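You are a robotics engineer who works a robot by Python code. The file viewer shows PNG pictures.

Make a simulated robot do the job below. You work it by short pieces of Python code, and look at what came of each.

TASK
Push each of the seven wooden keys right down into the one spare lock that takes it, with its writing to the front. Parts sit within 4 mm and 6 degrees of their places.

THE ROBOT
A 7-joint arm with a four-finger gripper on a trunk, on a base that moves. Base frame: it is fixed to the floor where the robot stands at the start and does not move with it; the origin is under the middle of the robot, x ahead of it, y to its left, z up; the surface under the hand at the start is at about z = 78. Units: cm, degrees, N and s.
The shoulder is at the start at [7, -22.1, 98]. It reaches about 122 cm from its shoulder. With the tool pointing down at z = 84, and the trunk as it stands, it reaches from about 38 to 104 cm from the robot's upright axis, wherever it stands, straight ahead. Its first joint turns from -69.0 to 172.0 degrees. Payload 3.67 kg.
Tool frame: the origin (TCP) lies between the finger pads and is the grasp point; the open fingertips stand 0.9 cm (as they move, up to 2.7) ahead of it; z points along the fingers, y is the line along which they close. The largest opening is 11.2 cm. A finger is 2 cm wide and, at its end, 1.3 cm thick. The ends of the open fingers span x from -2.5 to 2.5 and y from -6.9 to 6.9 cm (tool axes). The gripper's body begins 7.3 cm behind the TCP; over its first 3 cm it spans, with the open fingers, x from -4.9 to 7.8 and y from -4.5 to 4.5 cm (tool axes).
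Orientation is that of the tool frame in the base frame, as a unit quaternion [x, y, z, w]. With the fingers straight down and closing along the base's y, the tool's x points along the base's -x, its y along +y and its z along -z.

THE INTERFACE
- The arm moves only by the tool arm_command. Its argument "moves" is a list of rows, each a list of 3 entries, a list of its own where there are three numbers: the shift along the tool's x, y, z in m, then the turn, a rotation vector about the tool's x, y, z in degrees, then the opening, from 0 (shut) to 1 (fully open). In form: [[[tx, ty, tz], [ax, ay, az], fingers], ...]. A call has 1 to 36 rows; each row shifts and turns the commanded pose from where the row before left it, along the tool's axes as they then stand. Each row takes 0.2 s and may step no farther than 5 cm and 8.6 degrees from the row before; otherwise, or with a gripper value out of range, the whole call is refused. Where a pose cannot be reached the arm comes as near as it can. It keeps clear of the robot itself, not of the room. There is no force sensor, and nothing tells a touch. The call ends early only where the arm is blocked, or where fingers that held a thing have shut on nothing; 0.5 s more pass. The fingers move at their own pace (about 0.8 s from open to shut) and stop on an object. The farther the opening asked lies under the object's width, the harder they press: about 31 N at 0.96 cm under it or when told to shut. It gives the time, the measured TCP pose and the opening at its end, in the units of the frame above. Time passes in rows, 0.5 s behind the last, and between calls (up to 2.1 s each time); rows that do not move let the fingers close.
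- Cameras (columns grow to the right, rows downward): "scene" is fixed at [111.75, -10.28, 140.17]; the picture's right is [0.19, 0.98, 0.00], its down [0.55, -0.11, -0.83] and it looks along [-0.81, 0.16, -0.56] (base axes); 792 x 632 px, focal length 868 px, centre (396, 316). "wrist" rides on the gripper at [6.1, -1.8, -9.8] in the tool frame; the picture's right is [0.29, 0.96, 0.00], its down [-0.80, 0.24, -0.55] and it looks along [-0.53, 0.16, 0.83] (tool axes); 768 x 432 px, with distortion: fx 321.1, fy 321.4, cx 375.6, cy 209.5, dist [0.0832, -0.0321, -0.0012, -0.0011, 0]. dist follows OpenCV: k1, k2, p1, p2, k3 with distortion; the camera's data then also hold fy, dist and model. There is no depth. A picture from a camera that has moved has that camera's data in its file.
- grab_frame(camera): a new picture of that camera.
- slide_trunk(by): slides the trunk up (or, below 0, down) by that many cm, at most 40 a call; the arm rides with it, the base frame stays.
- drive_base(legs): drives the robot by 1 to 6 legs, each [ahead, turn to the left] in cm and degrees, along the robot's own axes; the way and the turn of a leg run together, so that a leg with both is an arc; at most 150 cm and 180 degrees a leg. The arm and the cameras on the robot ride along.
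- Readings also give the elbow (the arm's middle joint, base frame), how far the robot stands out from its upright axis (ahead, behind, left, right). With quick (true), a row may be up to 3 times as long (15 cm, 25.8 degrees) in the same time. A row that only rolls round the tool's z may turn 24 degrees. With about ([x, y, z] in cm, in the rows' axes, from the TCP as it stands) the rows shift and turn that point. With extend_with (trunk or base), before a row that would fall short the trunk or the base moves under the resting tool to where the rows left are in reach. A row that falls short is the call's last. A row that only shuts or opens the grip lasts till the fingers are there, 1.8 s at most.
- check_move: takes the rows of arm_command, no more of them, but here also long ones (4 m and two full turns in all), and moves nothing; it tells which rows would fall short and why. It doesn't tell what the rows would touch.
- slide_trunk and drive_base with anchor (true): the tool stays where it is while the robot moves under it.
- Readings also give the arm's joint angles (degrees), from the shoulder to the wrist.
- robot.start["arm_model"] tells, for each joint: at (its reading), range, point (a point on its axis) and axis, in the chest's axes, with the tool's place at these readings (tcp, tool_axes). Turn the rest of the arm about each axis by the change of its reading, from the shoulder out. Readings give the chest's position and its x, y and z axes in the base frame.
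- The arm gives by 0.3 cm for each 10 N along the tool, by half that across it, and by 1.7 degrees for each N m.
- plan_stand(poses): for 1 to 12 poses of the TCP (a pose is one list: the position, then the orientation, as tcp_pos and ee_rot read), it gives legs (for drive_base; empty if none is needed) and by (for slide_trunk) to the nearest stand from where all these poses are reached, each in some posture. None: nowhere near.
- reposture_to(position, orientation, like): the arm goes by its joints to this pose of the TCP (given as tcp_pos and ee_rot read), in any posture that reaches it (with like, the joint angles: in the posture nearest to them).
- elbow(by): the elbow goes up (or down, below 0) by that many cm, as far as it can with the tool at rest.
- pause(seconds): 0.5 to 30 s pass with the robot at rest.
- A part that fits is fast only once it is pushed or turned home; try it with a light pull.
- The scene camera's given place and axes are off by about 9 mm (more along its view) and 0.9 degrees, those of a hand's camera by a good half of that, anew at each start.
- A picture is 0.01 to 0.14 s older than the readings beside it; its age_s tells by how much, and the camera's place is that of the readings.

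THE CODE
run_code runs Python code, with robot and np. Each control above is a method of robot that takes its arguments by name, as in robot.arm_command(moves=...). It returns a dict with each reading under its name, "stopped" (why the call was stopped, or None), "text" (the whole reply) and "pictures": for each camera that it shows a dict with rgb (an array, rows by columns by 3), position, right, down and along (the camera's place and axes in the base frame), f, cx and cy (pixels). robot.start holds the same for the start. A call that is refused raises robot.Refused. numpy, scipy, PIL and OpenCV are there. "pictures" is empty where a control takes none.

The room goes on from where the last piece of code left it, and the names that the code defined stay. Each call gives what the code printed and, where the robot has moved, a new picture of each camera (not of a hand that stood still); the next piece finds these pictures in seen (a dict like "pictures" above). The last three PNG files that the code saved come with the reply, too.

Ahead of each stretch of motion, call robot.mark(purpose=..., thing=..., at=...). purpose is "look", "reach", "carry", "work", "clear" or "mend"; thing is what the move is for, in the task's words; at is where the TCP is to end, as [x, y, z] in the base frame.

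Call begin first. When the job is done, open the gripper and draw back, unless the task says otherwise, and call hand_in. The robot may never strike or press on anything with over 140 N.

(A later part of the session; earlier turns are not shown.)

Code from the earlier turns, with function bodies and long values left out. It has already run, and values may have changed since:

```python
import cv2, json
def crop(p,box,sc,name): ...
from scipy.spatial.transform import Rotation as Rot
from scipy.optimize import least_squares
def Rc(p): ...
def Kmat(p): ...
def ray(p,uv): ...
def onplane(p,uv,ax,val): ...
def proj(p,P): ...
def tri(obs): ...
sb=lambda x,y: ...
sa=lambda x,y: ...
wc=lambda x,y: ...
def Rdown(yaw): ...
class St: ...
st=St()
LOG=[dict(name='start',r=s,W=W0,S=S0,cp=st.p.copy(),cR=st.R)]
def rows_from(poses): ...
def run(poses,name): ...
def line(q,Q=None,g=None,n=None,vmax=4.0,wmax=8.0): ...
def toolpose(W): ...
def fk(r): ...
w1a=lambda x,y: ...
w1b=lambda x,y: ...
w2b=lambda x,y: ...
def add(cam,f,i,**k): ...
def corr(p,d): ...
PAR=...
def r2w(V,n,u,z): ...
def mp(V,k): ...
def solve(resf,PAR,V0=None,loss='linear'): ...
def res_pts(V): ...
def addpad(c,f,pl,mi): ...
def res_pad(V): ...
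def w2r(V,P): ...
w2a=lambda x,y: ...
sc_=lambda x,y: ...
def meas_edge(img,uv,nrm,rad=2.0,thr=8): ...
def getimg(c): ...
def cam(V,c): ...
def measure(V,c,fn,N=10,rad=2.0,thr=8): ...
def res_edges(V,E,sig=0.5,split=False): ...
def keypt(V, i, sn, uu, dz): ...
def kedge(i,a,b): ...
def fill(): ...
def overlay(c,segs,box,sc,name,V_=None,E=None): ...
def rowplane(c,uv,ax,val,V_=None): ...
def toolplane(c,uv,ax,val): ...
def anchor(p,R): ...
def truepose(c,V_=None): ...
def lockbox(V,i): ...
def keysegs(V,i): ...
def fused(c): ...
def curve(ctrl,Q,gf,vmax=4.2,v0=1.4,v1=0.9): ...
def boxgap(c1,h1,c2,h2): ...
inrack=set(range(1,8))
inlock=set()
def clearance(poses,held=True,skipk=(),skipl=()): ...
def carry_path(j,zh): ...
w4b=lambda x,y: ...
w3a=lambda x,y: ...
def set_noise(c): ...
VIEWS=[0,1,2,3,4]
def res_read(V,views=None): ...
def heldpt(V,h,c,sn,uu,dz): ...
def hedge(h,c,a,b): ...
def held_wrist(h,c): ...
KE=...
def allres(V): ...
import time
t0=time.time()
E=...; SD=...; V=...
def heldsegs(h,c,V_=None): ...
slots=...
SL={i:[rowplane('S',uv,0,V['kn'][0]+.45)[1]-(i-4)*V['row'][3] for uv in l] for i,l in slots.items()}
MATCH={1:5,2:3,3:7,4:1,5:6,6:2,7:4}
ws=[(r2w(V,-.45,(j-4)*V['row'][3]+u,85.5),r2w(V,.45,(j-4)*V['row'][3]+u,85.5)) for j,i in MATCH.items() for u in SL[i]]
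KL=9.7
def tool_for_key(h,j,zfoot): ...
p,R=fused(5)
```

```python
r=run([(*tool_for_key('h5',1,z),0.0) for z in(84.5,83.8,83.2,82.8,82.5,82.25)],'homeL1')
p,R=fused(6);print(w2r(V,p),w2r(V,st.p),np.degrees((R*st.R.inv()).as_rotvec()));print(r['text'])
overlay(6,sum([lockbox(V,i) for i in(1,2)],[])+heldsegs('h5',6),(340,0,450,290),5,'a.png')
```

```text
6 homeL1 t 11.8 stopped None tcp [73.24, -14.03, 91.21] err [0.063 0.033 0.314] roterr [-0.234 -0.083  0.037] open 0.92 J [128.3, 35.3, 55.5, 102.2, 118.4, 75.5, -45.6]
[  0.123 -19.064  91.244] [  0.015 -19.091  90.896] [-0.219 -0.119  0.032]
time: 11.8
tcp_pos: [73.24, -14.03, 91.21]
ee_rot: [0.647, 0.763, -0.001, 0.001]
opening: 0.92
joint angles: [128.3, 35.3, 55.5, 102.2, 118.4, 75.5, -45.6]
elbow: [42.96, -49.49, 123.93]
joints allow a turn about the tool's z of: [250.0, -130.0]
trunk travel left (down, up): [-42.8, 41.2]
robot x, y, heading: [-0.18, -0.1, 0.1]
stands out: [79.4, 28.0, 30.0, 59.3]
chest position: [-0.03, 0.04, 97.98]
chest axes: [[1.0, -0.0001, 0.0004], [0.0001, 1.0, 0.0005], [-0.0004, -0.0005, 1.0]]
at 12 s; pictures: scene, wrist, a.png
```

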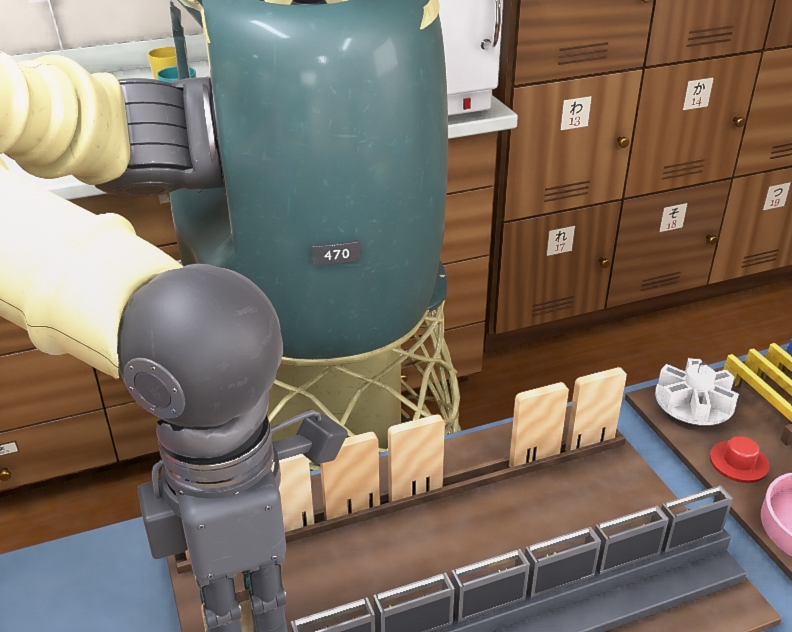

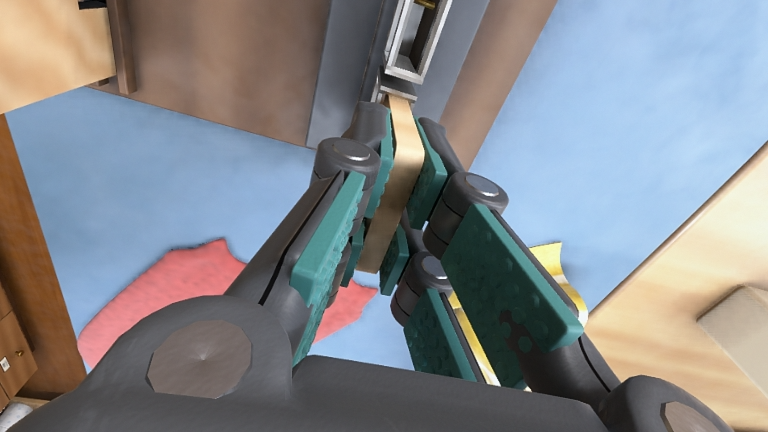

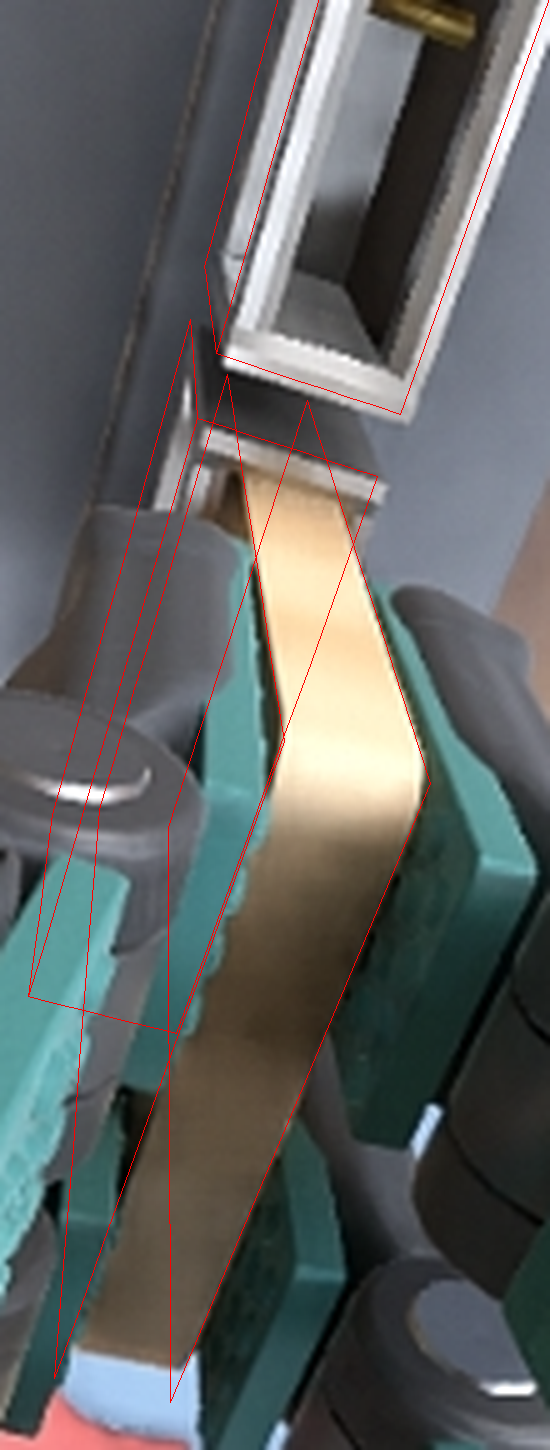

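```python
def shift(a,b,box):
    A=cv2.cvtColor(a,cv2.COLOR_RGB2GRAY).astype(np.float32);B=cv2.cvtColor(b,cv2.COLOR_RGB2GRAY).astype(np.float32)
    x0,y0,x1,y1=box;M=np.array([[1,0,x0],[0,1,y0]],np.float32)
    cc,M=cv2.findTransformECC(A[y0:y1,x0:x1],B,M,cv2.MOTION_TRANSLATION,(3,200,1e-6),None,3);return np.array([M[0,2]-x0,M[1,2]-y0]),round(cc,3)
robot.mark(purpose='work',thing='light pull on the fifth wooden key',at=[float(x) for x in st.p+[0,0,.55]])
r=run([(st.p+[0,0,.3],st.R,0.),(st.p+[0,0,.55],st.R,0.)],'pullL1')
p,R=fused(7);print(w2r(V,p),w2r(V,st.p),np.degrees((R*st.R.inv()).as_rotvec()))
for c in(4,5,6,7):print(LOG[c]['r']['chest position'],LOG[c]['r']['chest axes'][2])
print(shift(getimg('S6'),getimg('S7'),(200,575,285,630)),shift(getimg('S6'),getimg('S7'),(185,470,280,575)),'px per cm',proj(cam(V,'S'),p+[0,0,1])-proj(cam(V,'S'),p))
print('key in hand',shift(getimg(6),getimg(7),(385,125,425,200)))
```

```text
7 pullL1 t 12.7 stopped None tcp [73.26, -13.99, 91.37] err [ 0.083  0.073 -0.076] roterr [-0.322 -0.009 -0.037] open 0.92 J [128.4, 35.3, 55.6, 102.1, 118.6, 75.8, -45.7]
[  0.137 -19.02   91.418] [  0.015 -19.091  91.446] [-0.307  0.03  -0.041]
[0.02, 0.04, 97.97] [0.0002, -0.0004, 1.0]
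[0.02, 0.04, 97.97] [0.0002, -0.0004, 1.0]
[-0.03, 0.04, 97.98] [-0.0004, -0.0005, 1.0]
[0.02, 0.05, 97.96] [0.0002, -0.0004, 1.0]
(array([-0.02 , -1.347], dtype=float32), 0.977) (array([ 0.243, -1.413], dtype=float32), 0.897) px per cm [[-1.57  -9.386]]
key in hand (array([-0.035, -0.012], dtype=float32), 0.999)
at 13 s; pictures: scene, wrist
```

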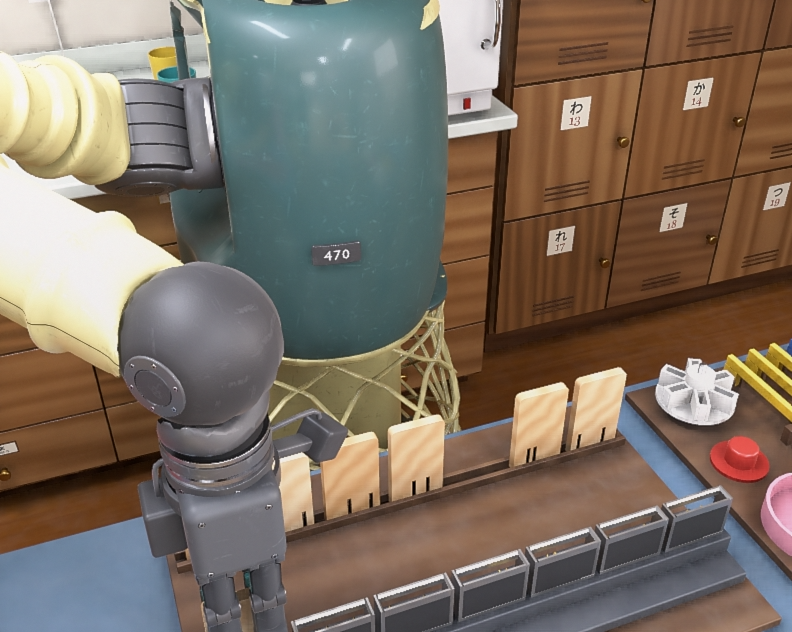

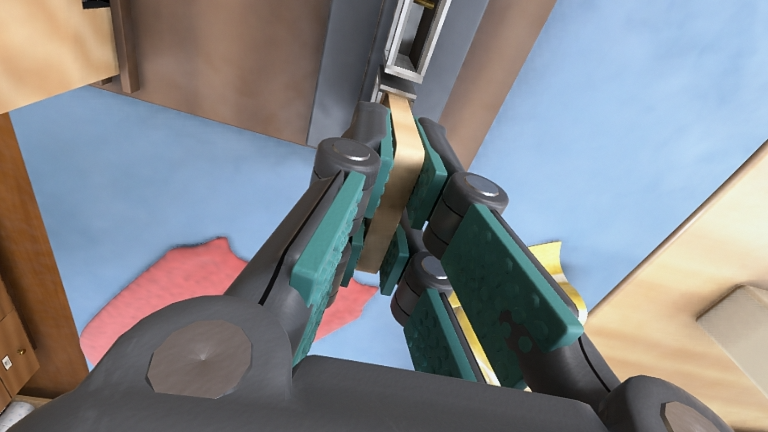

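```python
r=run([(st.p+[0,0,.25],st.R,0.)],'pullL1b')
p,R=fused(8);print(w2r(V,p),w2r(V,st.p),np.degrees((R*st.R.inv()).as_rotvec()))
for c in(6,7,8):print(LOG[c]['r']['chest position'],LOG[c]['r']['chest axes'][2])
print(shift(getimg('S7'),getimg('S8'),(200,575,285,630)),shift(getimg('S7'),getimg('S8'),(185,470,280,575)))
print('key in hand',shift(getimg(7),getimg(8),(385,125,425,200)))
```

```text
8 pullL1b t 13.4 stopped None tcp [73.1, -14.08, 91.61] err [-0.077 -0.017 -0.086] roterr [-0.059 -0.231 -0.037] open 0.92 J [128.6, 35.5, 55.8, 102.2, 118.7, 75.8, -45.7]
[  0.03  -19.008  91.59 ] [  0.015 -19.091  91.696] [ 0.021 -0.235 -0.03 ]
[-0.03, 0.04, 97.98] [-0.0004, -0.0005, 1.0]
[0.02, 0.05, 97.96] [0.0002, -0.0004, 1.0]
[0.03, 0.03, 97.97] [0.0003, -0.0006, 1.0]
(array([-1.372, -3.477], dtype=float32), 0.97) (array([-2.257, -4.281], dtype=float32), 0.863)
key in hand (array([-0.033,  0.045], dtype=float32), 0.999)
at 13 s; pictures: scene, wrist
```

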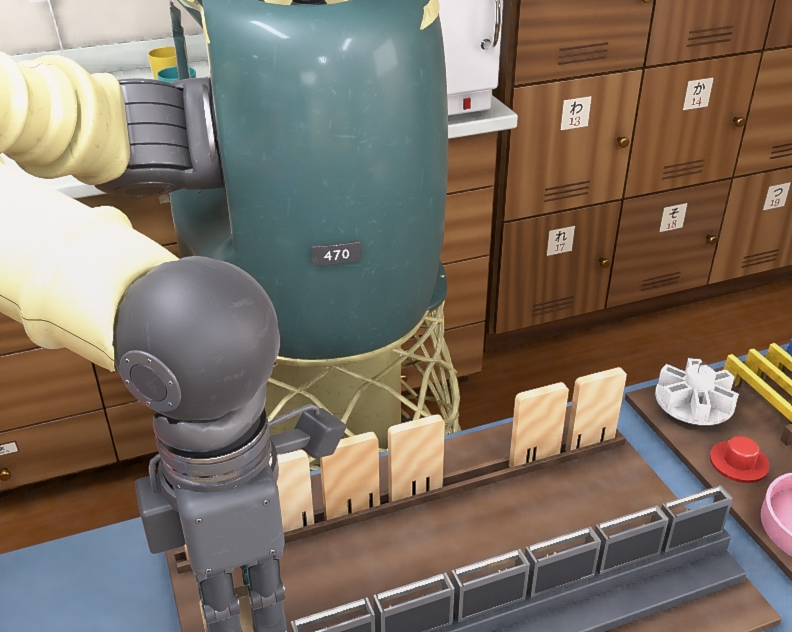

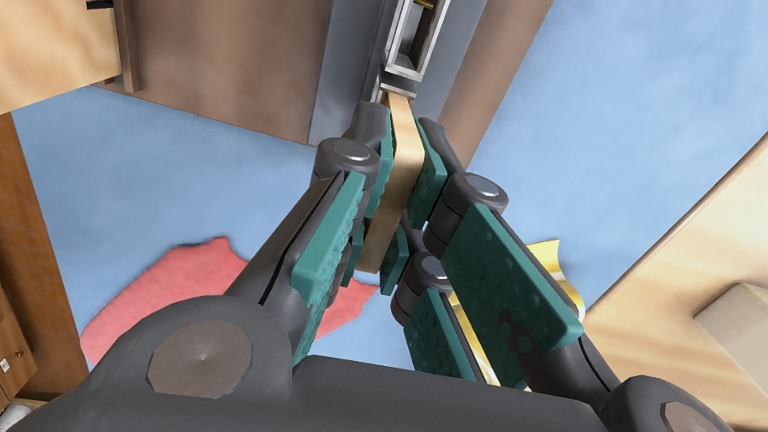

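```python
def relmotion(c0,c1,feats,sfe):
    obs=[];cm=cam(V,c0);p0,R0=truepose(c0)
    for (x,y),ax,val in feats:
        try:d,cc=shift(getimg(c0),getimg(c1),(x-9,max(y-9,0),x+9,y+9))
        except Exception as e:continue
        if cc>.93:obs.append((r2w(V,*rowplane(c0,(x,y),ax,val)),np.array([x,y])+d))
    so=[]
    for (x,y),val in sfe:
        try:d,cc=shift(getimg('S%d'%c0),getimg('S%d'%c1),(x-12,y-12,x+12,y+12))
        except Exception as e:continue
        if cc>.9:so.append((r2w(V,*rowplane('S',(x,y),0,val)),np.array([x,y])+d))
    def f(x):
        Q=Rot.from_rotvec(np.radians(x[3:]))
        return np.concatenate([proj(cm,p0+Q.inv().apply(P-p0-x[:3]))[0]-uv for P,uv in obs]+[proj(cam(V,'S'),p0+x[:3]+Q.apply(P-p0))[0]-uv for P,uv in so])
    o=least_squares(f,np.zeros(6),loss='soft_l1',f_scale=.2);return o.x,len(obs),len(so),round(float(np.std(o.fun)),3)
F=[((386,70),2,86.7),((420,82),2,86.7),((414,98),2,86.7),((309,146),2,79.5),((222,239),2,78.2),((558,243),2,78.2),((133,92),2,79.3),((110,76),0,-15.05),((84,9),0,-15.05),((577,300),2,78),((372,290),2,78.2),((176,247),2,78.2)]
SF=[((220,596),2.4),((266,585),2.4),((203,524),3.5),((272,508),3.5)]
for c in(6,8):print(c,relmotion(7,c,F,SF))
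```

```text
6 (array([-0.022, -0.013, -0.179,  0.119, -0.215, -0.021]), 12, 4, 0.223)
8 (array([-0.038, -0.036,  0.303,  0.397, -0.123,  0.011]), 12, 4, 0.319)
at 13 s; pictures: none, as the robot has not moved
```

```python
robot.mark(purpose='work',thing='lift the fifth wooden key clear and press it home again',at=[float(x) for x in tool_for_key('h5',1,82.7)[0]])
r=run([(*tool_for_key('h5',1,z),0.0) for z in(84,85.5,86.6,87.0,86.9,86.4,85.7,84.8,83.9,83.1,82.5,82.0,81.65)],'homeL1b')
p,R=fused(9);print(w2r(V,p),w2r(V,st.p),np.degrees((R*st.R.inv()).as_rotvec()),r['chest position'],r['chest axes'][2])
print(relmotion(7,9,F,SF));print('key in hand',shift(getimg(7),getimg(9),(385,125,425,200)),shift(getimg(7),getimg(9),(358,260,380,280)))
```

```text
9 homeL1b t 16.1 stopped None tcp [73.33, -14.15, 91.11] err [ 0.153 -0.087  0.814] roterr [ 0.189 -0.292  0.037] open 0.92 J [128.7, 35.3, 54.9, 102.2, 118.9, 74.8, -46.0]
[  0.1   -19.155  91.218] [  0.015 -19.091  90.296] [ 0.218 -0.268 -0.017] [-0.03, -0.04, 98.0] [-0.001, -0.0003, 1.0]
(array([-0.008, -0.06 , -0.189,  0.526, -0.269, -0.021]), 11, 4, 0.301)
key in hand (array([ 0.546, -0.127], dtype=float32), 0.995) (array([-0.732,  0.008], dtype=float32), 0.987)
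at 16 s; pictures: scene, wrist
```

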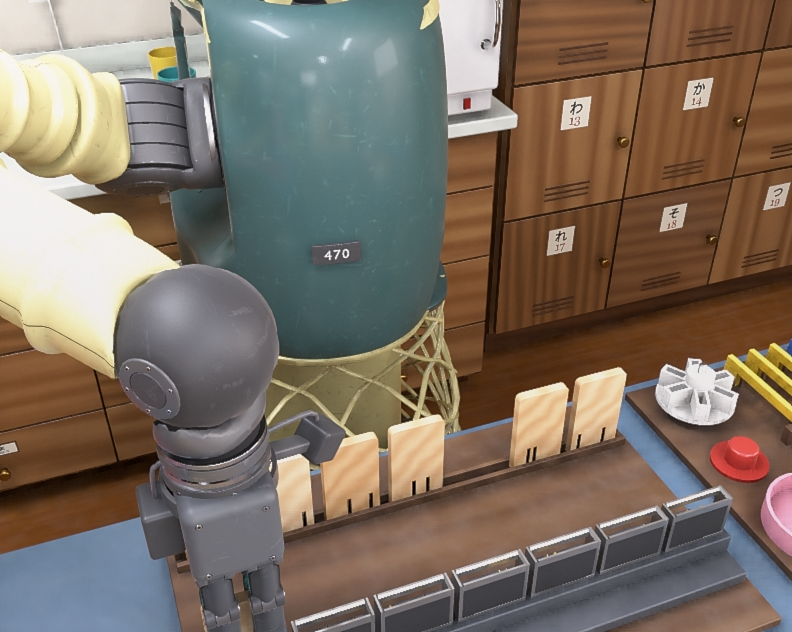

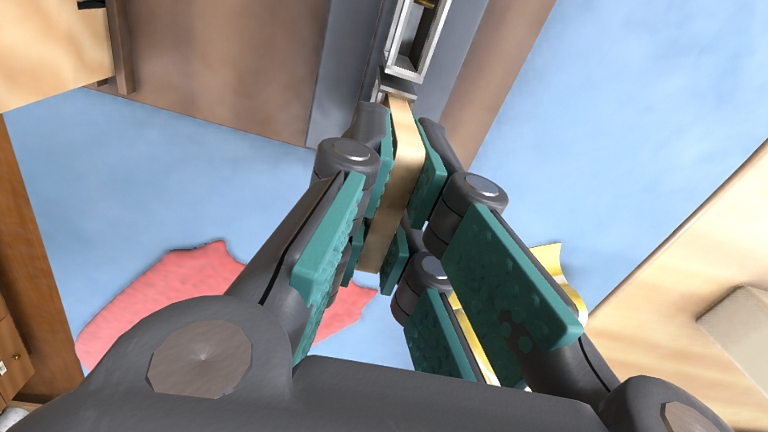

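```python
robot.mark(purpose='work',thing='light pull on the fifth wooden key',at=[float(x) for x in st.p+[0,0,1.13]])
r=run([(st.p+[0,0,d],st.R,0.) for d in(.5,.9,1.13)],'pullL1c')
p,R=fused(10);print(w2r(V,p),w2r(V,st.p),np.degrees((R*st.R.inv()).as_rotvec()),r['chest position'],r['chest axes'][2])
print(relmotion(7,10,F,SF),relmotion(9,10,F,SF));print('key in hand',shift(getimg(9),getimg(10),(385,125,425,200)),shift(getimg(9),getimg(10),(358,260,380,280)))
```

```text
10 pullL1c t 17.2 stopped None tcp [73.25, -14.07, 91.3] err [ 0.073 -0.007 -0.126] roterr [ 0.163  0.031 -0.125] open 0.92 J [128.9, 35.3, 55.1, 102.1, 119.2, 75.2, -46.1]
[  0.082 -19.067  91.35 ] [  0.015 -19.091  91.426] [ 0.174  0.021 -0.106] [-0.0, -0.02, 97.89] [0.0002, -0.0003, 1.0]
(array([ 0.012, -0.038,  0.02 ,  0.534, -0.024, -0.036]), 12, 4, 0.234) (array([0.021, 0.023, 0.207, 0.027, 0.256, 0.006]), 12, 4, 0.318)
key in hand (array([-0.108, -0.04 ], dtype=float32), 0.999) (array([-0.591, -0.13 ], dtype=float32), 0.999)
at 17 s; pictures: scene, wrist
```

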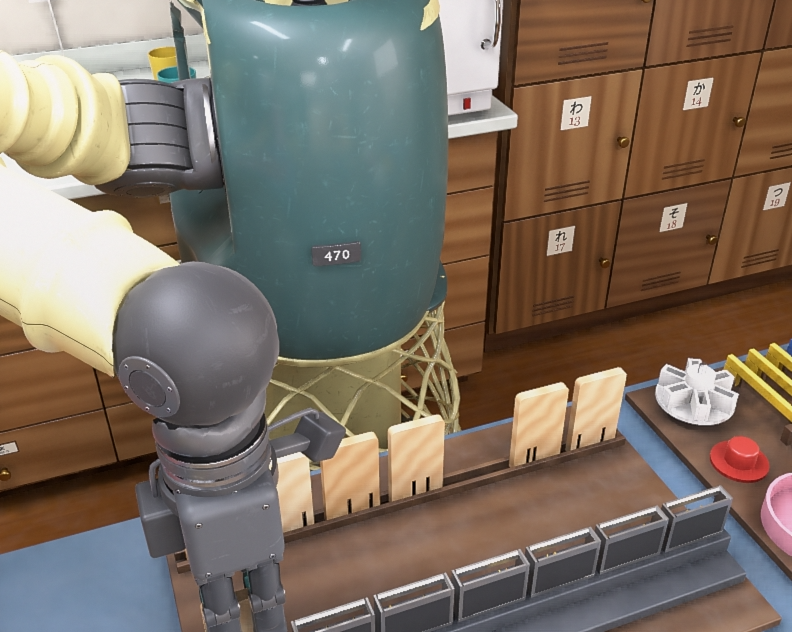

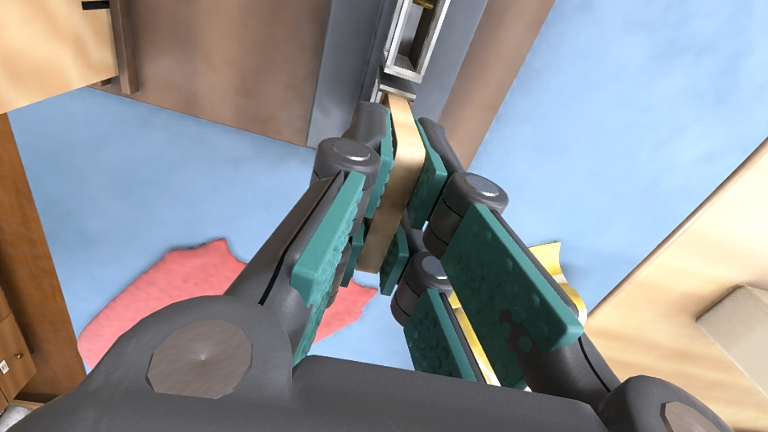

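```python
ORD={1:'first',2:'second',3:'third',4:'fourth',5:'fifth',6:'sixth',7:'seventh'}
fl=lambda p:[round(float(x),2) for x in p]
GO=0.29
def release_and_reach(i,j,inext):
    # let go of key i in lock j, and go on to key inext
    inlock.add(j);n0,u0,z0=w2r(V,st.p);RR=Rdown(V['row'][2]);kn=V['kn'][0];u1=(inext-4)*V['row'][3]
    robot.mark(purpose='clear',thing=ORD[i]+' wooden key',at=fl(r2w(V,n0,u0,95.6)))
    run([(st.p,st.R,GO)]+[(r2w(V,n0,u0,z),st.R,GO) for z in(z0+1,z0+2.8,95.6)],'clear%d'%j)
    anchor(*fused(len(LOG)-1));n0,u0,z0=w2r(V,st.p)
    ps=curve([r2w(V,*c) for c in[(n0,u0,z0),(n0-.3,u0,z0+1.6),(kn,u1,96.5),(kn,u1,91),(kn,u1,87.6)]],RR,lambda x:GO,v0=1.6,v1=1.0)
    cl=clearance(ps,held=False);print(len(ps),cl);assert cl[0]>.7
    robot.mark(purpose='reach',thing=ORD[inext]+' wooden key',at=fl(ps[-1][0]))
    r=run(ps+[(ps[-1][0],RR,0.)],'grasp%d'%inext)
    p,R=fused(len(LOG)-1);print(w2r(V,p),w2r(V,st.p),np.degrees((R*st.R.inv()).as_rotvec()))
    print('row moved',shift(getimg('S'),getimg('S%d'%(len(LOG)-1)),(690,480,760,590)))
robot.mark(purpose='work',thing='push the fifth wooden key right down',at=fl(st.p+[0,0,-.2]))
r=run([(st.p+[0,0,-.35],st.R,0.)],'seatL1')
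release_and_reach(5,1,3)
```

```text
11 seatL1 t 17.6 stopped None tcp [73.31, -14.0, 91.23] err [0.133 0.063 0.154] roterr [ 0.176 -0.131 -0.125] open 0.92 J [128.8, 35.3, 55.0, 102.2, 119.0, 75.0, -46.1]
12 clear1 t 19.1 stopped None tcp [73.27, -13.96, 95.73] err [0.093 0.103 0.13 ] roterr [ 0.089 -0.057  0.124] open 3.22 J [131.0, 35.2, 56.5, 100.5, 121.4, 78.4, -47.2]
10 (np.float64(1.11), 'K3', (-15.5, -6.4, 87.6))
13 grasp3 t 22.1 stopped None tcp [56.03, -3.96, 87.65] err [0.208 0.084 0.05 ] roterr [ 0.087 -0.074  0.021] open 0.93 J [133.4, 30.9, 56.7, 123.9, 118.2, 65.4, -23.5]
[-15.321  -6.385  87.662] [-15.489  -6.396  87.6  ] [ 0.086 -0.071  0.049]
row moved (array([ 0.163, -0.041], dtype=float32), 0.986)
at 22 s; pictures: scene, wrist
```

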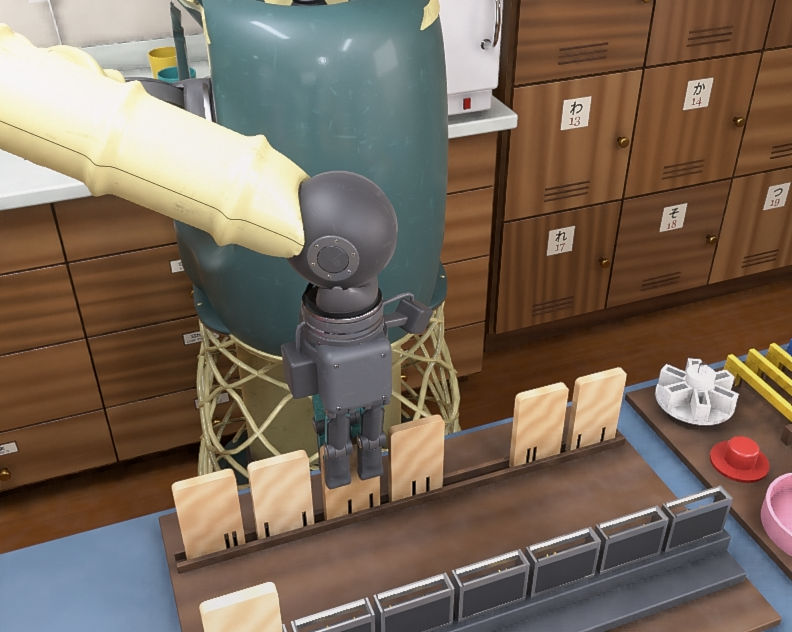

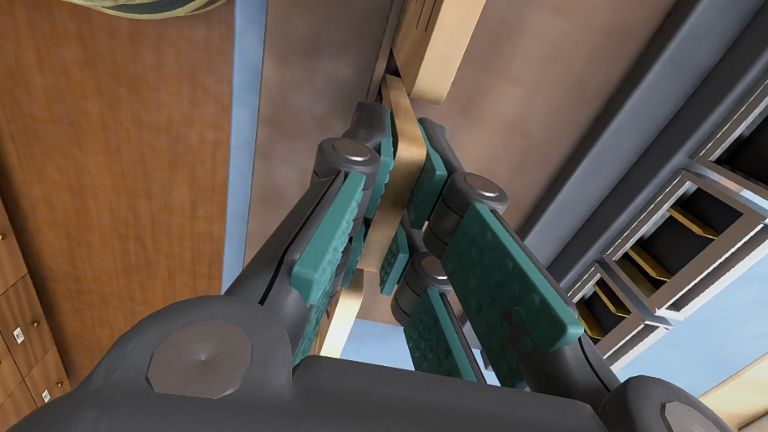

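```python
def carry(i,j):
    anchor(*fused(len(LOG)-1));inrack.discard(i)
    du=w2r(V,st.p)[1]-(i-4)*V['row'][3]
    n0,u0,z0=w2r(V,st.p);u1=(j-4)*V['row'][3]+du;zh=z0+8.55
    ctrl=[(n0,u0,z0),(V['kn'][0],u0,z0+5),(n0+5,u0,zh+1.0),(-5.5,u1,zh+1.5),(0,u1,zh+1.4),(0,u1,zh)]
    ps=curve([r2w(V,*c) for c in ctrl],Rdown(V['row'][2]),lambda x:0.0);cl=clearance(ps);print(len(ps),cl);assert cl[0]>.55
    robot.mark(purpose='carry',thing=ORD[i]+' wooden key to its spare lock',at=fl(r2w(V,0,u1,zh)))
    run(ps,'hover%d'%j);p,R=fused(len(LOG)-1);print(w2r(V,p),w2r(V,st.p),np.degrees((R*st.R.inv()).as_rotvec()))
def tmatch(a,b,box,rad=12):
    x0,y0,x1,y1=box;A=cv2.cvtColor(a,cv2.COLOR_RGB2GRAY).astype(np.float32);B=cv2.cvtColor(b,cv2.COLOR_RGB2GRAY).astype(np.float32)
    m=cv2.matchTemplate(B[y0-rad:y1+rad,x0-rad:x1+rad],A[y0:y1,x0:x1],cv2.TM_CCOEFF_NORMED);iy,ix=np.unravel_index(m.argmax(),m.shape)
    M=np.array([[1,0,x0+ix-rad],[0,1,y0+iy-rad]],np.float32)
    cc,M=cv2.findTransformECC(A[y0:y1,x0:x1],B,M,cv2.MOTION_TRANSLATION,(3,200,1e-6),None,1);return np.array([M[0,2]-x0,M[1,2]-y0]),cc
def hoverfit(i,j,pts=None):
    global V
    c=len(LOG)-1;h='h%d'%i;S='S%d'%c
    if pts is None:
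        d,cc=tmatch(getimg(4),getimg(c),(377,36,422,73));print('lock shift',d,cc)
        pts=[(('L',j+1,-1,-1),w4b(302,283)),(('L',j+1,1,-1),w4b(770,443)),(('L',j,-1,1),w4b(264,443)),(('L',j,1,1),w4b(724,598))];pts=[(k,np.array(uv)+d) for k,uv in pts]
    pg=w2r(V,fused(c-1)[0])
    P={'n%d'%c:(np.zeros(6),[.07]*3+[.1]*3),h:(np.array([(i-4)*V['row'][3]-pg[1],-.01,pg[2]-V['kd'][2],0,0,0]),[.12,.05,.08,.4,.4,.3])}
    for k in P:V[k]=P[k][0].copy()
    ed=held_wrist(h,c)+[(S,hedge(h,c,(1,1,5.2),(1,1,8.3))),(S,hedge(h,c,(-1,-1,5),(-1,-1,8))),(c,hedge(h,c,(-.6,1,9.62),(.6,1,9.62)))]
    for it in range(3):
        E_=[e for e in(measure(V,cc_,fn,rad=4 if it==0 else 2) for cc_,fn in ed) if e]
        def rf(X):
            U={**V,**X};cm=cam(U,c)
            return np.concatenate([res_edges(U,E_,.7),res_read(U,[c])]+[(proj(cm,mp(U,k))[0]-uv)/.3 for k,uv in pts])
        X,sd,o=solve(rf,P,V,'soft_l1');V={**V,**X}
    print(X,[round(float(np.mean(x)*.5),2) for x in res_edges(V,E_,split=True)])
    off=np.array([0,(j-4)*V['row'][3],0])
    print('top',w2r(V,heldpt(V,h,c,0,0,0))-off,'foot',w2r(V,heldpt(V,h,c,0,-1,KL))-off,w2r(V,heldpt(V,h,c,0,1,KL))-off)
    segs=sum([lockbox(V,k) for k in(j,j+1) if k<8],[])+heldsegs(h,c)
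    overlay(c,segs,(350,20,450,170),8,'a.png',E=E_)
    m=proj(cam(V,'S'),r2w(V,0,off[1],88.5))[0].astype(int);overlay(S,segs,(int(m[0]-70),int(m[1]-60),int(m[0]+70),int(m[1]+45)),8,'b.png',E=E_)
# where the foot's edge lies in the first key's picture
for dz in(9.4,9.6,9.7):
    e=measure(V,4,hedge('h5',4,(-.6,1,dz),(.6,1,dz)));print(dz,res_edges(V,[e],1).mean())
carry(3,2);hoverfit(3,2)
```

```text
9.4 0.25000823713651843
9.6 -0.5021461336445696
9.7 -0.8710309644409234
9 (np.float64(0.81), 'locks', (-0.0, -12.8, 96.2))
14 hover2 t 24.3 stopped None tcp [72.08, -7.9, 96.15] err [-0.061 -0.062 -0.062] roterr [ 0.087 -0.074  0.021] open 0.93 J [130.4, 30.3, 58.8, 100.4, 122.8, 77.6, -42.6]
[ -0.069 -12.855  96.16 ] [ -0.    -12.781  96.212] [ 0.065 -0.079 -0.028]
lock shift [0.257 2.593] 0.9679678824345862
{'n14': array([ 0.037, -0.057, -0.027,  0.021,  0.042, -0.032]), 'h3': array([ 0.067, -0.014, -1.121,  0.37 , -0.201, -0.154])} [0.12, -0.07, -0.03, -0.52, 1.28, -0.07]
top [-0.059  0.057 97.28 ] foot [-0.098 -2.559 87.587] [-0.11   2.623 87.573]
at 24 s; pictures: scene, wrist, a.png, b.png
```

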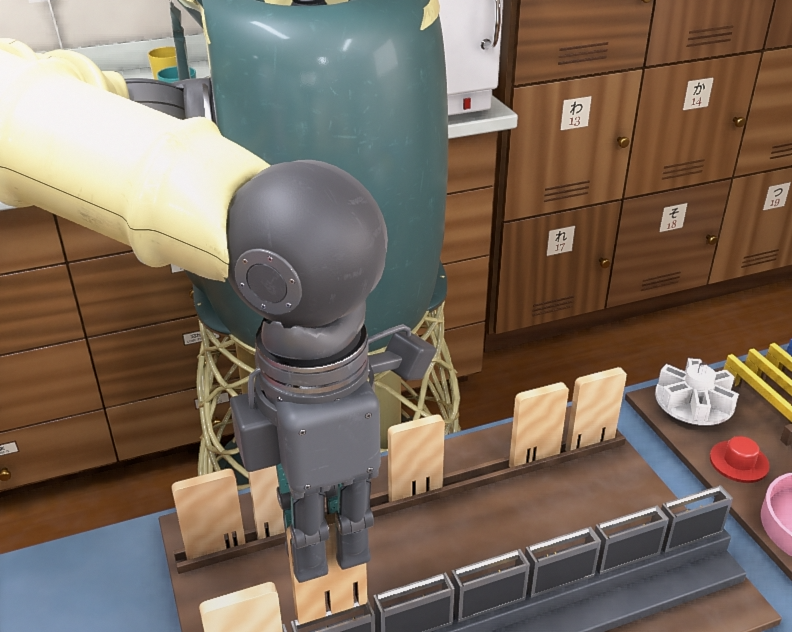

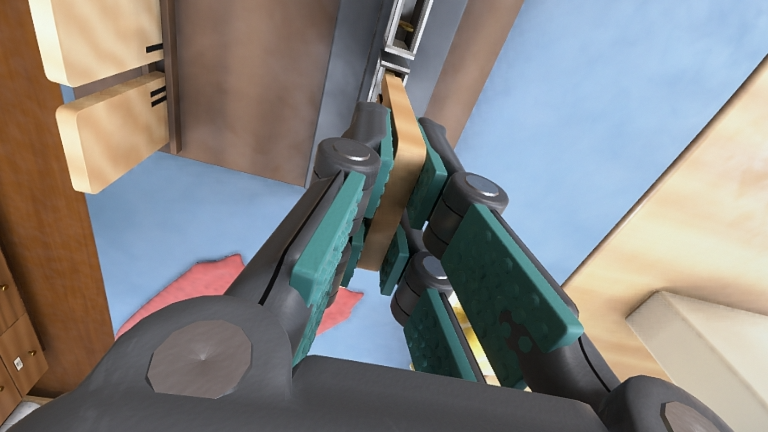

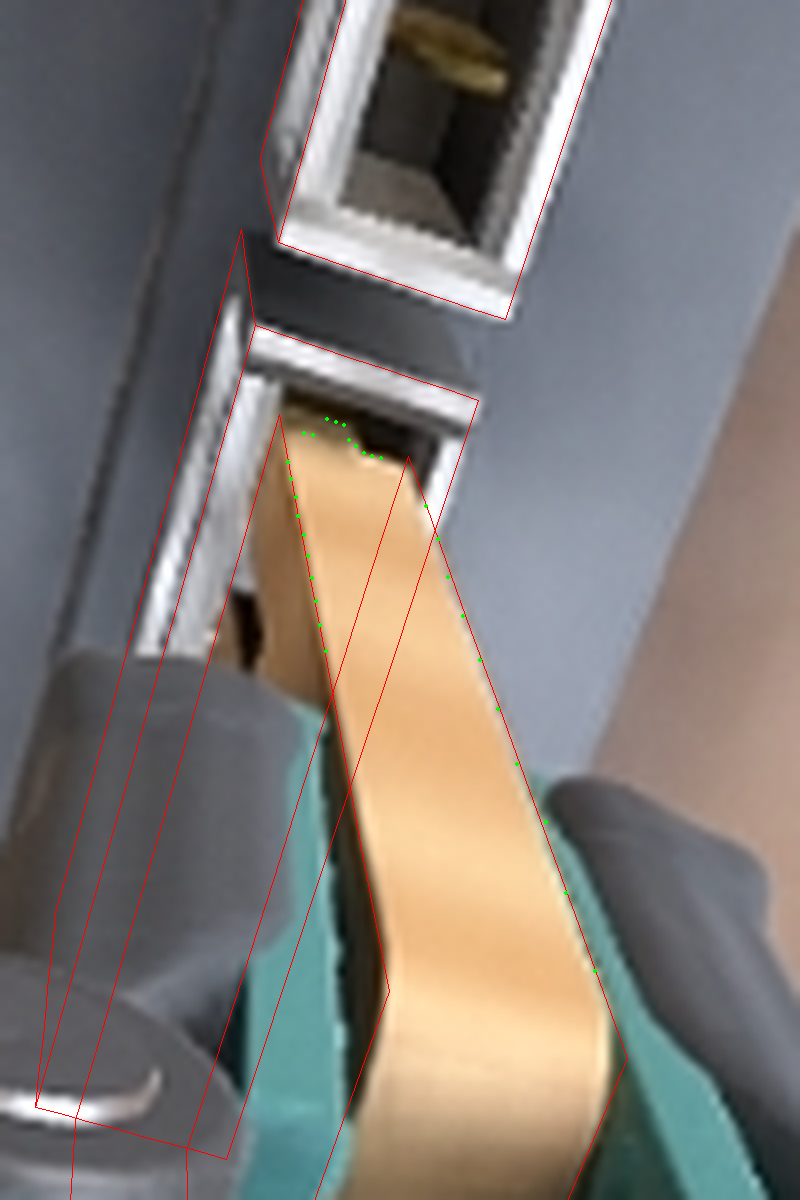

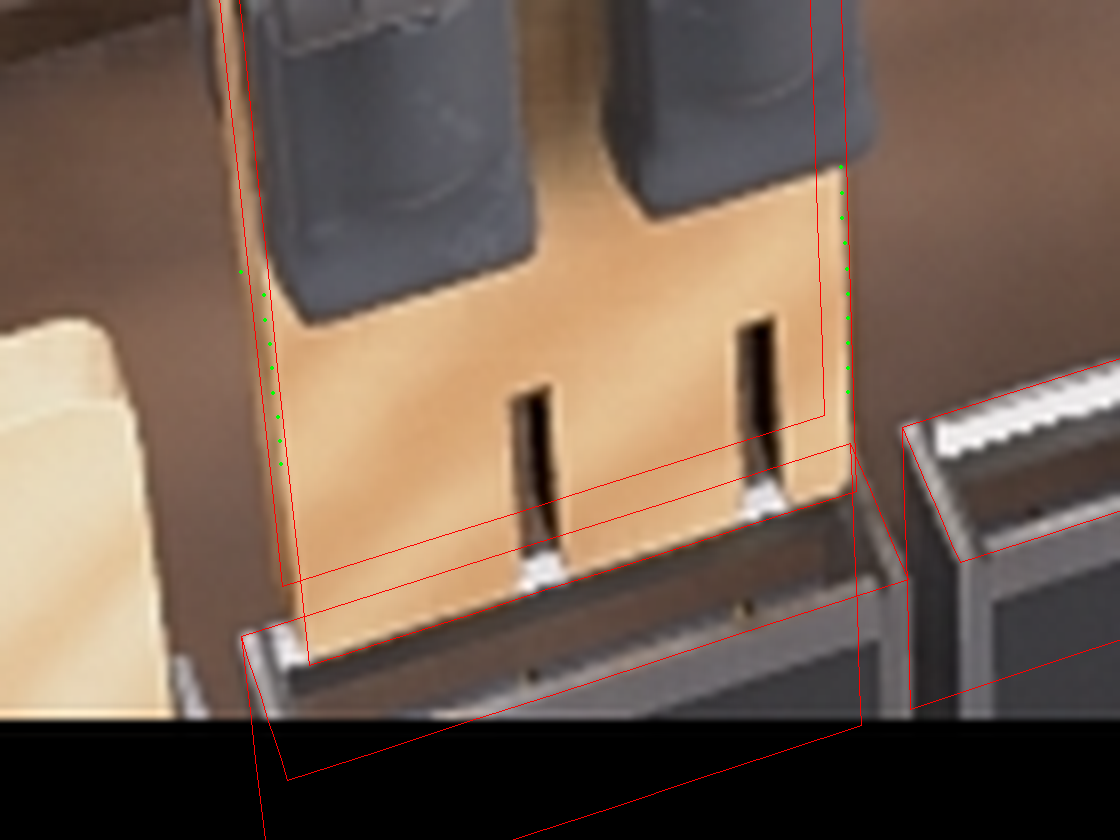

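```python
def hoverfit(i,j,pts=None):
    global V
    c=len(LOG)-1;h='h%d'%i;S='S%d'%c
    if pts is None:
        d,cc=tmatch(getimg(4),getimg(c),(377,36,422,70));print('lock shift',d,cc)
        pts=[(('L',j+1,-1,-1),w4b(302,283)),(('L',j+1,1,-1),w4b(770,443)),(('L',j,-1,1),w4b(264,443)),(('L',j,1,1),w4b(724,598))];pts=[(k,np.array(uv)+d) for k,uv in pts]
    pg=w2r(V,fused(c-1)[0])
    P={'n%d'%c:(np.zeros(6),[.07]*3+[.1]*3),h:(np.array([(i-4)*V['row'][3]-pg[1],-.01,pg[2]-V['kd'][2],0,0,0]),[.12,.05,.08,.4,.4,.3])}
    for k in P:V[k]=P[k][0].copy()
    ed=held_wrist(h,c)+[(S,hedge(h,c,(1,1,5.2),(1,1,8.3))),(S,hedge(h,c,(1,-.85,KL),(1,.85,KL))),(c,hedge(h,c,(-.6,1,9.47),(.6,1,9.47)))]
    for it in range(3):
        E_=[measure(V,cc_,fn,rad=4 if it==0 else 1.5) for cc_,fn in ed]
        if it:E_+=[measure(V,S,hedge(h,c,(sn,-1,5.5),(sn,-1,8.3)),rad=1.5) for sn in(-1,1)]
        E_=[e for e in E_ if e]
        def rf(X):
            U={**V,**X};cm=cam(U,c)
            return np.concatenate([res_edges(U,E_,.7),res_read(U,[c])]+[(proj(cm,mp(U,k))[0]-uv)/.3 for k,uv in pts])
        X,sd,o=solve(rf,P,V,'soft_l1');V={**V,**X}
    print(X,[round(float(np.mean(x)*.5),2) for x in res_edges(V,E_,split=True)])
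    off=np.array([0,(j-4)*V['row'][3],0])
    print('top',w2r(V,heldpt(V,h,c,0,0,0))-off,'foot',w2r(V,heldpt(V,h,c,0,-1,KL))-off,w2r(V,heldpt(V,h,c,0,1,KL))-off)
    segs=sum([lockbox(V,k) for k in(j,j+1) if k<8],[])+heldsegs(h,c)
    overlay(c,segs,(350,20,450,170),6,'a.png',E=E_)
    m=proj(cam(V,'S'),r2w(V,0,off[1],88.5))[0].astype(int);overlay(S,segs,(int(m[0]-70),int(m[1]-60),int(m[0]+70),int(m[1]+45)),6,'b.png',E=E_)
hoverfit(3,2)
```

```text
lock shift [0.266 2.604] 0.9704125730289205
{'n14': array([ 0.022, -0.026, -0.044,  0.06 ,  0.04 , -0.004]), 'h3': array([ 0.039, -0.008, -1.105,  0.432, -0.193,  0.072])} [0.01, -0.17, 0.01, 0.0, 0.16, 0.11, -0.31, -0.16]
top [-0.065  0.015 97.291] foot [-0.126 -2.593 87.596] [-0.115  2.589 87.587]
at 24 s; pictures: a.png, b.png
```

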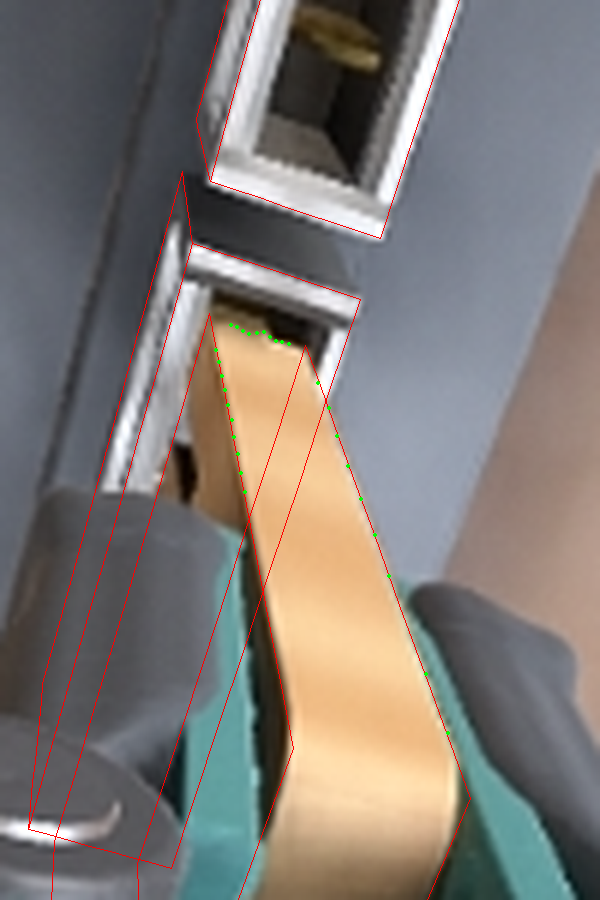

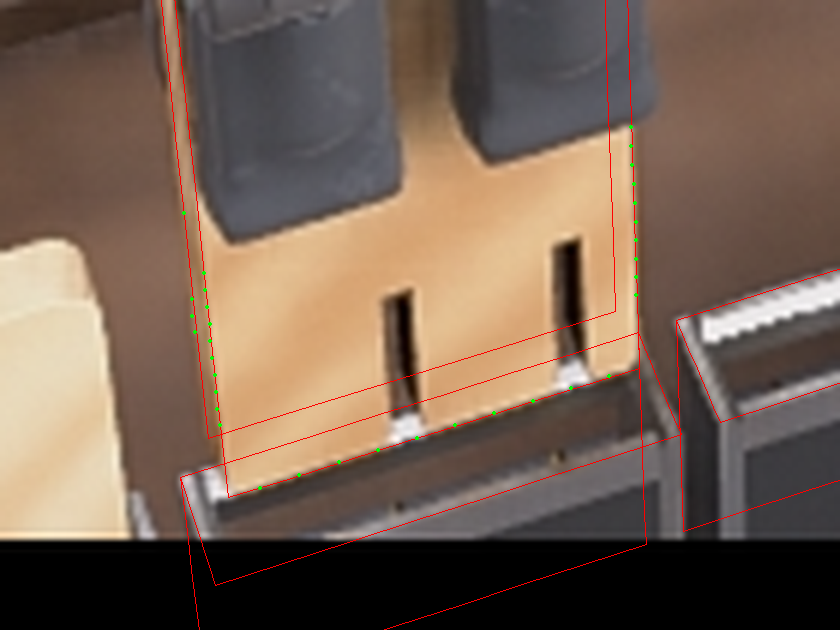

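```python
def insert(i,j):
    c=len(LOG)-1;h='h%d'%i;anchor(*truepose(c))
    robot.mark(purpose='work',thing='push the %s wooden key right down into its spare lock'%ORD[i],at=fl(tool_for_key(h,j,82.6)[0]))
    r=run([(*tool_for_key(h,j,z),0.0) for z in(87.3,86.9,86.45,85.9,85.2,84.4,83.6,82.9,82.45,82.15)],'home%d'%j)
    p,R=fused(c+1);ft=w2r(V,p+R.apply(V[h][:3]+[0,0,KL]));sl=shift(getimg(c),getimg(c+1),(385,125,425,200))[0],shift(getimg(c),getimg(c+1),(358,255,380,276))[0]
    print('foot',ft-[0,(j-4)*V['row'][3],0],'slip px',sl,r['chest axes'][2])
    return r['stopped'] is None and ft[2]<82.85 and np.abs(sl[0]).max()<1.2
ok=insert(3,2);print(ok)
if ok: release_and_reach(3,2,7)
```

```text
15 home2 t 26.5 stopped None tcp [72.15, -7.81, 91.3] err [-0.015  0.072  0.555] roterr [-0.247  0.234 -0.051] open 0.93 J [128.2, 30.1, 56.6, 102.3, 120.3, 73.4, -41.4]
foot [ 0.046  0.134 82.64 ] slip px (array([-1.163, -0.817], dtype=float32), array([ 1.623, -0.789], dtype=float32)) [-0.0007, 0.0, 1.0]
True
16 clear2 t 28.0 stopped None tcp [72.19, -7.82, 95.6] err [0.025 0.062 0.   ] roterr [-0.085  0.247 -0.051] open 3.25 J [130.4, 30.2, 58.2, 100.6, 122.7, 76.8, -42.6]
13 (np.float64(1.11), 'K7', (-15.5, 19.2, 87.6))
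17 grasp7 t 31.8 stopped None tcp [51.72, 21.29, 87.42] err [ 0.037  0.086 -0.18 ] roterr [-0.236 -0.101  0.021] open 0.93 J [131.6, 2.8, 65.3, 110.1, 127.0, 60.5, -11.5]
[-15.548  19.262  87.409] [-15.489  19.189  87.6  ] [-0.195 -0.076 -0.015]
row moved (array([-0.008,  0.082], dtype=float32), 0.994)
at 32 s; pictures: scene, wrist
```

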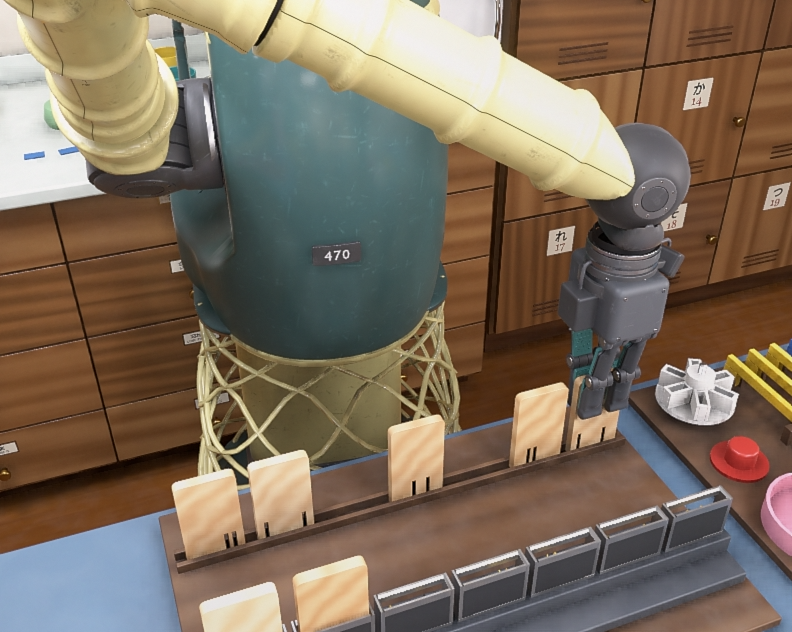

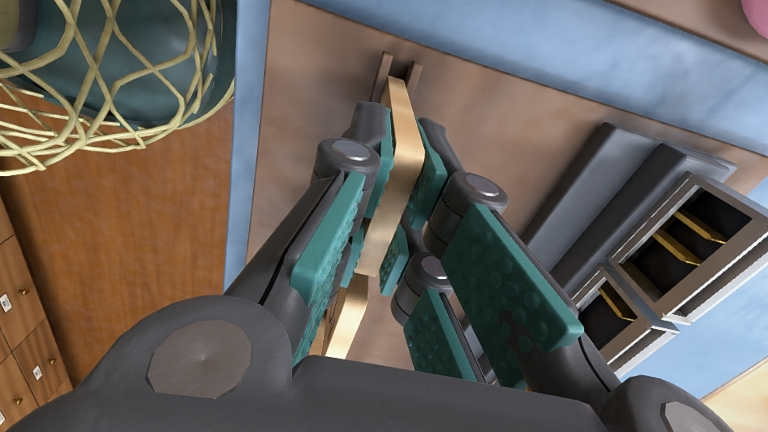

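```python
def seated(j,c=None):
    c=len(LOG)-1 if c is None else c;u=(j-4)*V['row'][3]
    def fn(z):return lambda V:(r2w(V,-.444,u-1.9,z),r2w(V,-.444,u+1.9,z))
    e=measure(V,'S%d'%c,fn(92.35),rad=3)
    return round(float(np.median([rowplane('S',m,0,-.444)[2] for m in e[3]])),2)
print('tops',{j:seated(j) for j in sorted(inlock)})
carry(7,3);hoverfit(7,3)
```

```text
tops {1: 92.2, 2: 92.15}
13 (np.float64(0.56), 'locks', (-0.0, -6.3, 96.0))
18 hover3 t 35.0 stopped None tcp [71.18, -1.44, 95.97] err [0.084 0.026 0.011] roterr [-0.236 -0.101  0.021] open 0.93 J [129.7, 24.7, 60.4, 99.4, 124.2, 76.2, -38.4]
[ 0.057 -6.299 95.935] [-0.    -6.324 95.959] [-0.188 -0.101 -0.016]
lock shift [-0.693  4.297] 0.9747621536808017
{'n18': array([-0.023,  0.053, -0.07 , -0.035, -0.016, -0.031]), 'h7': array([-0.006, -0.085, -1.335, -0.742,  0.1  ,  0.268])} [0.01, -0.24, 0.11, 0.03, 0.22, 0.01, -0.1, -0.07]
top [-0.082  0.09  97.325] foot [ 0.039 -2.518 87.63 ] [ 0.067  2.664 87.621]
at 35 s; pictures: scene, wrist, a.png, b.png
```

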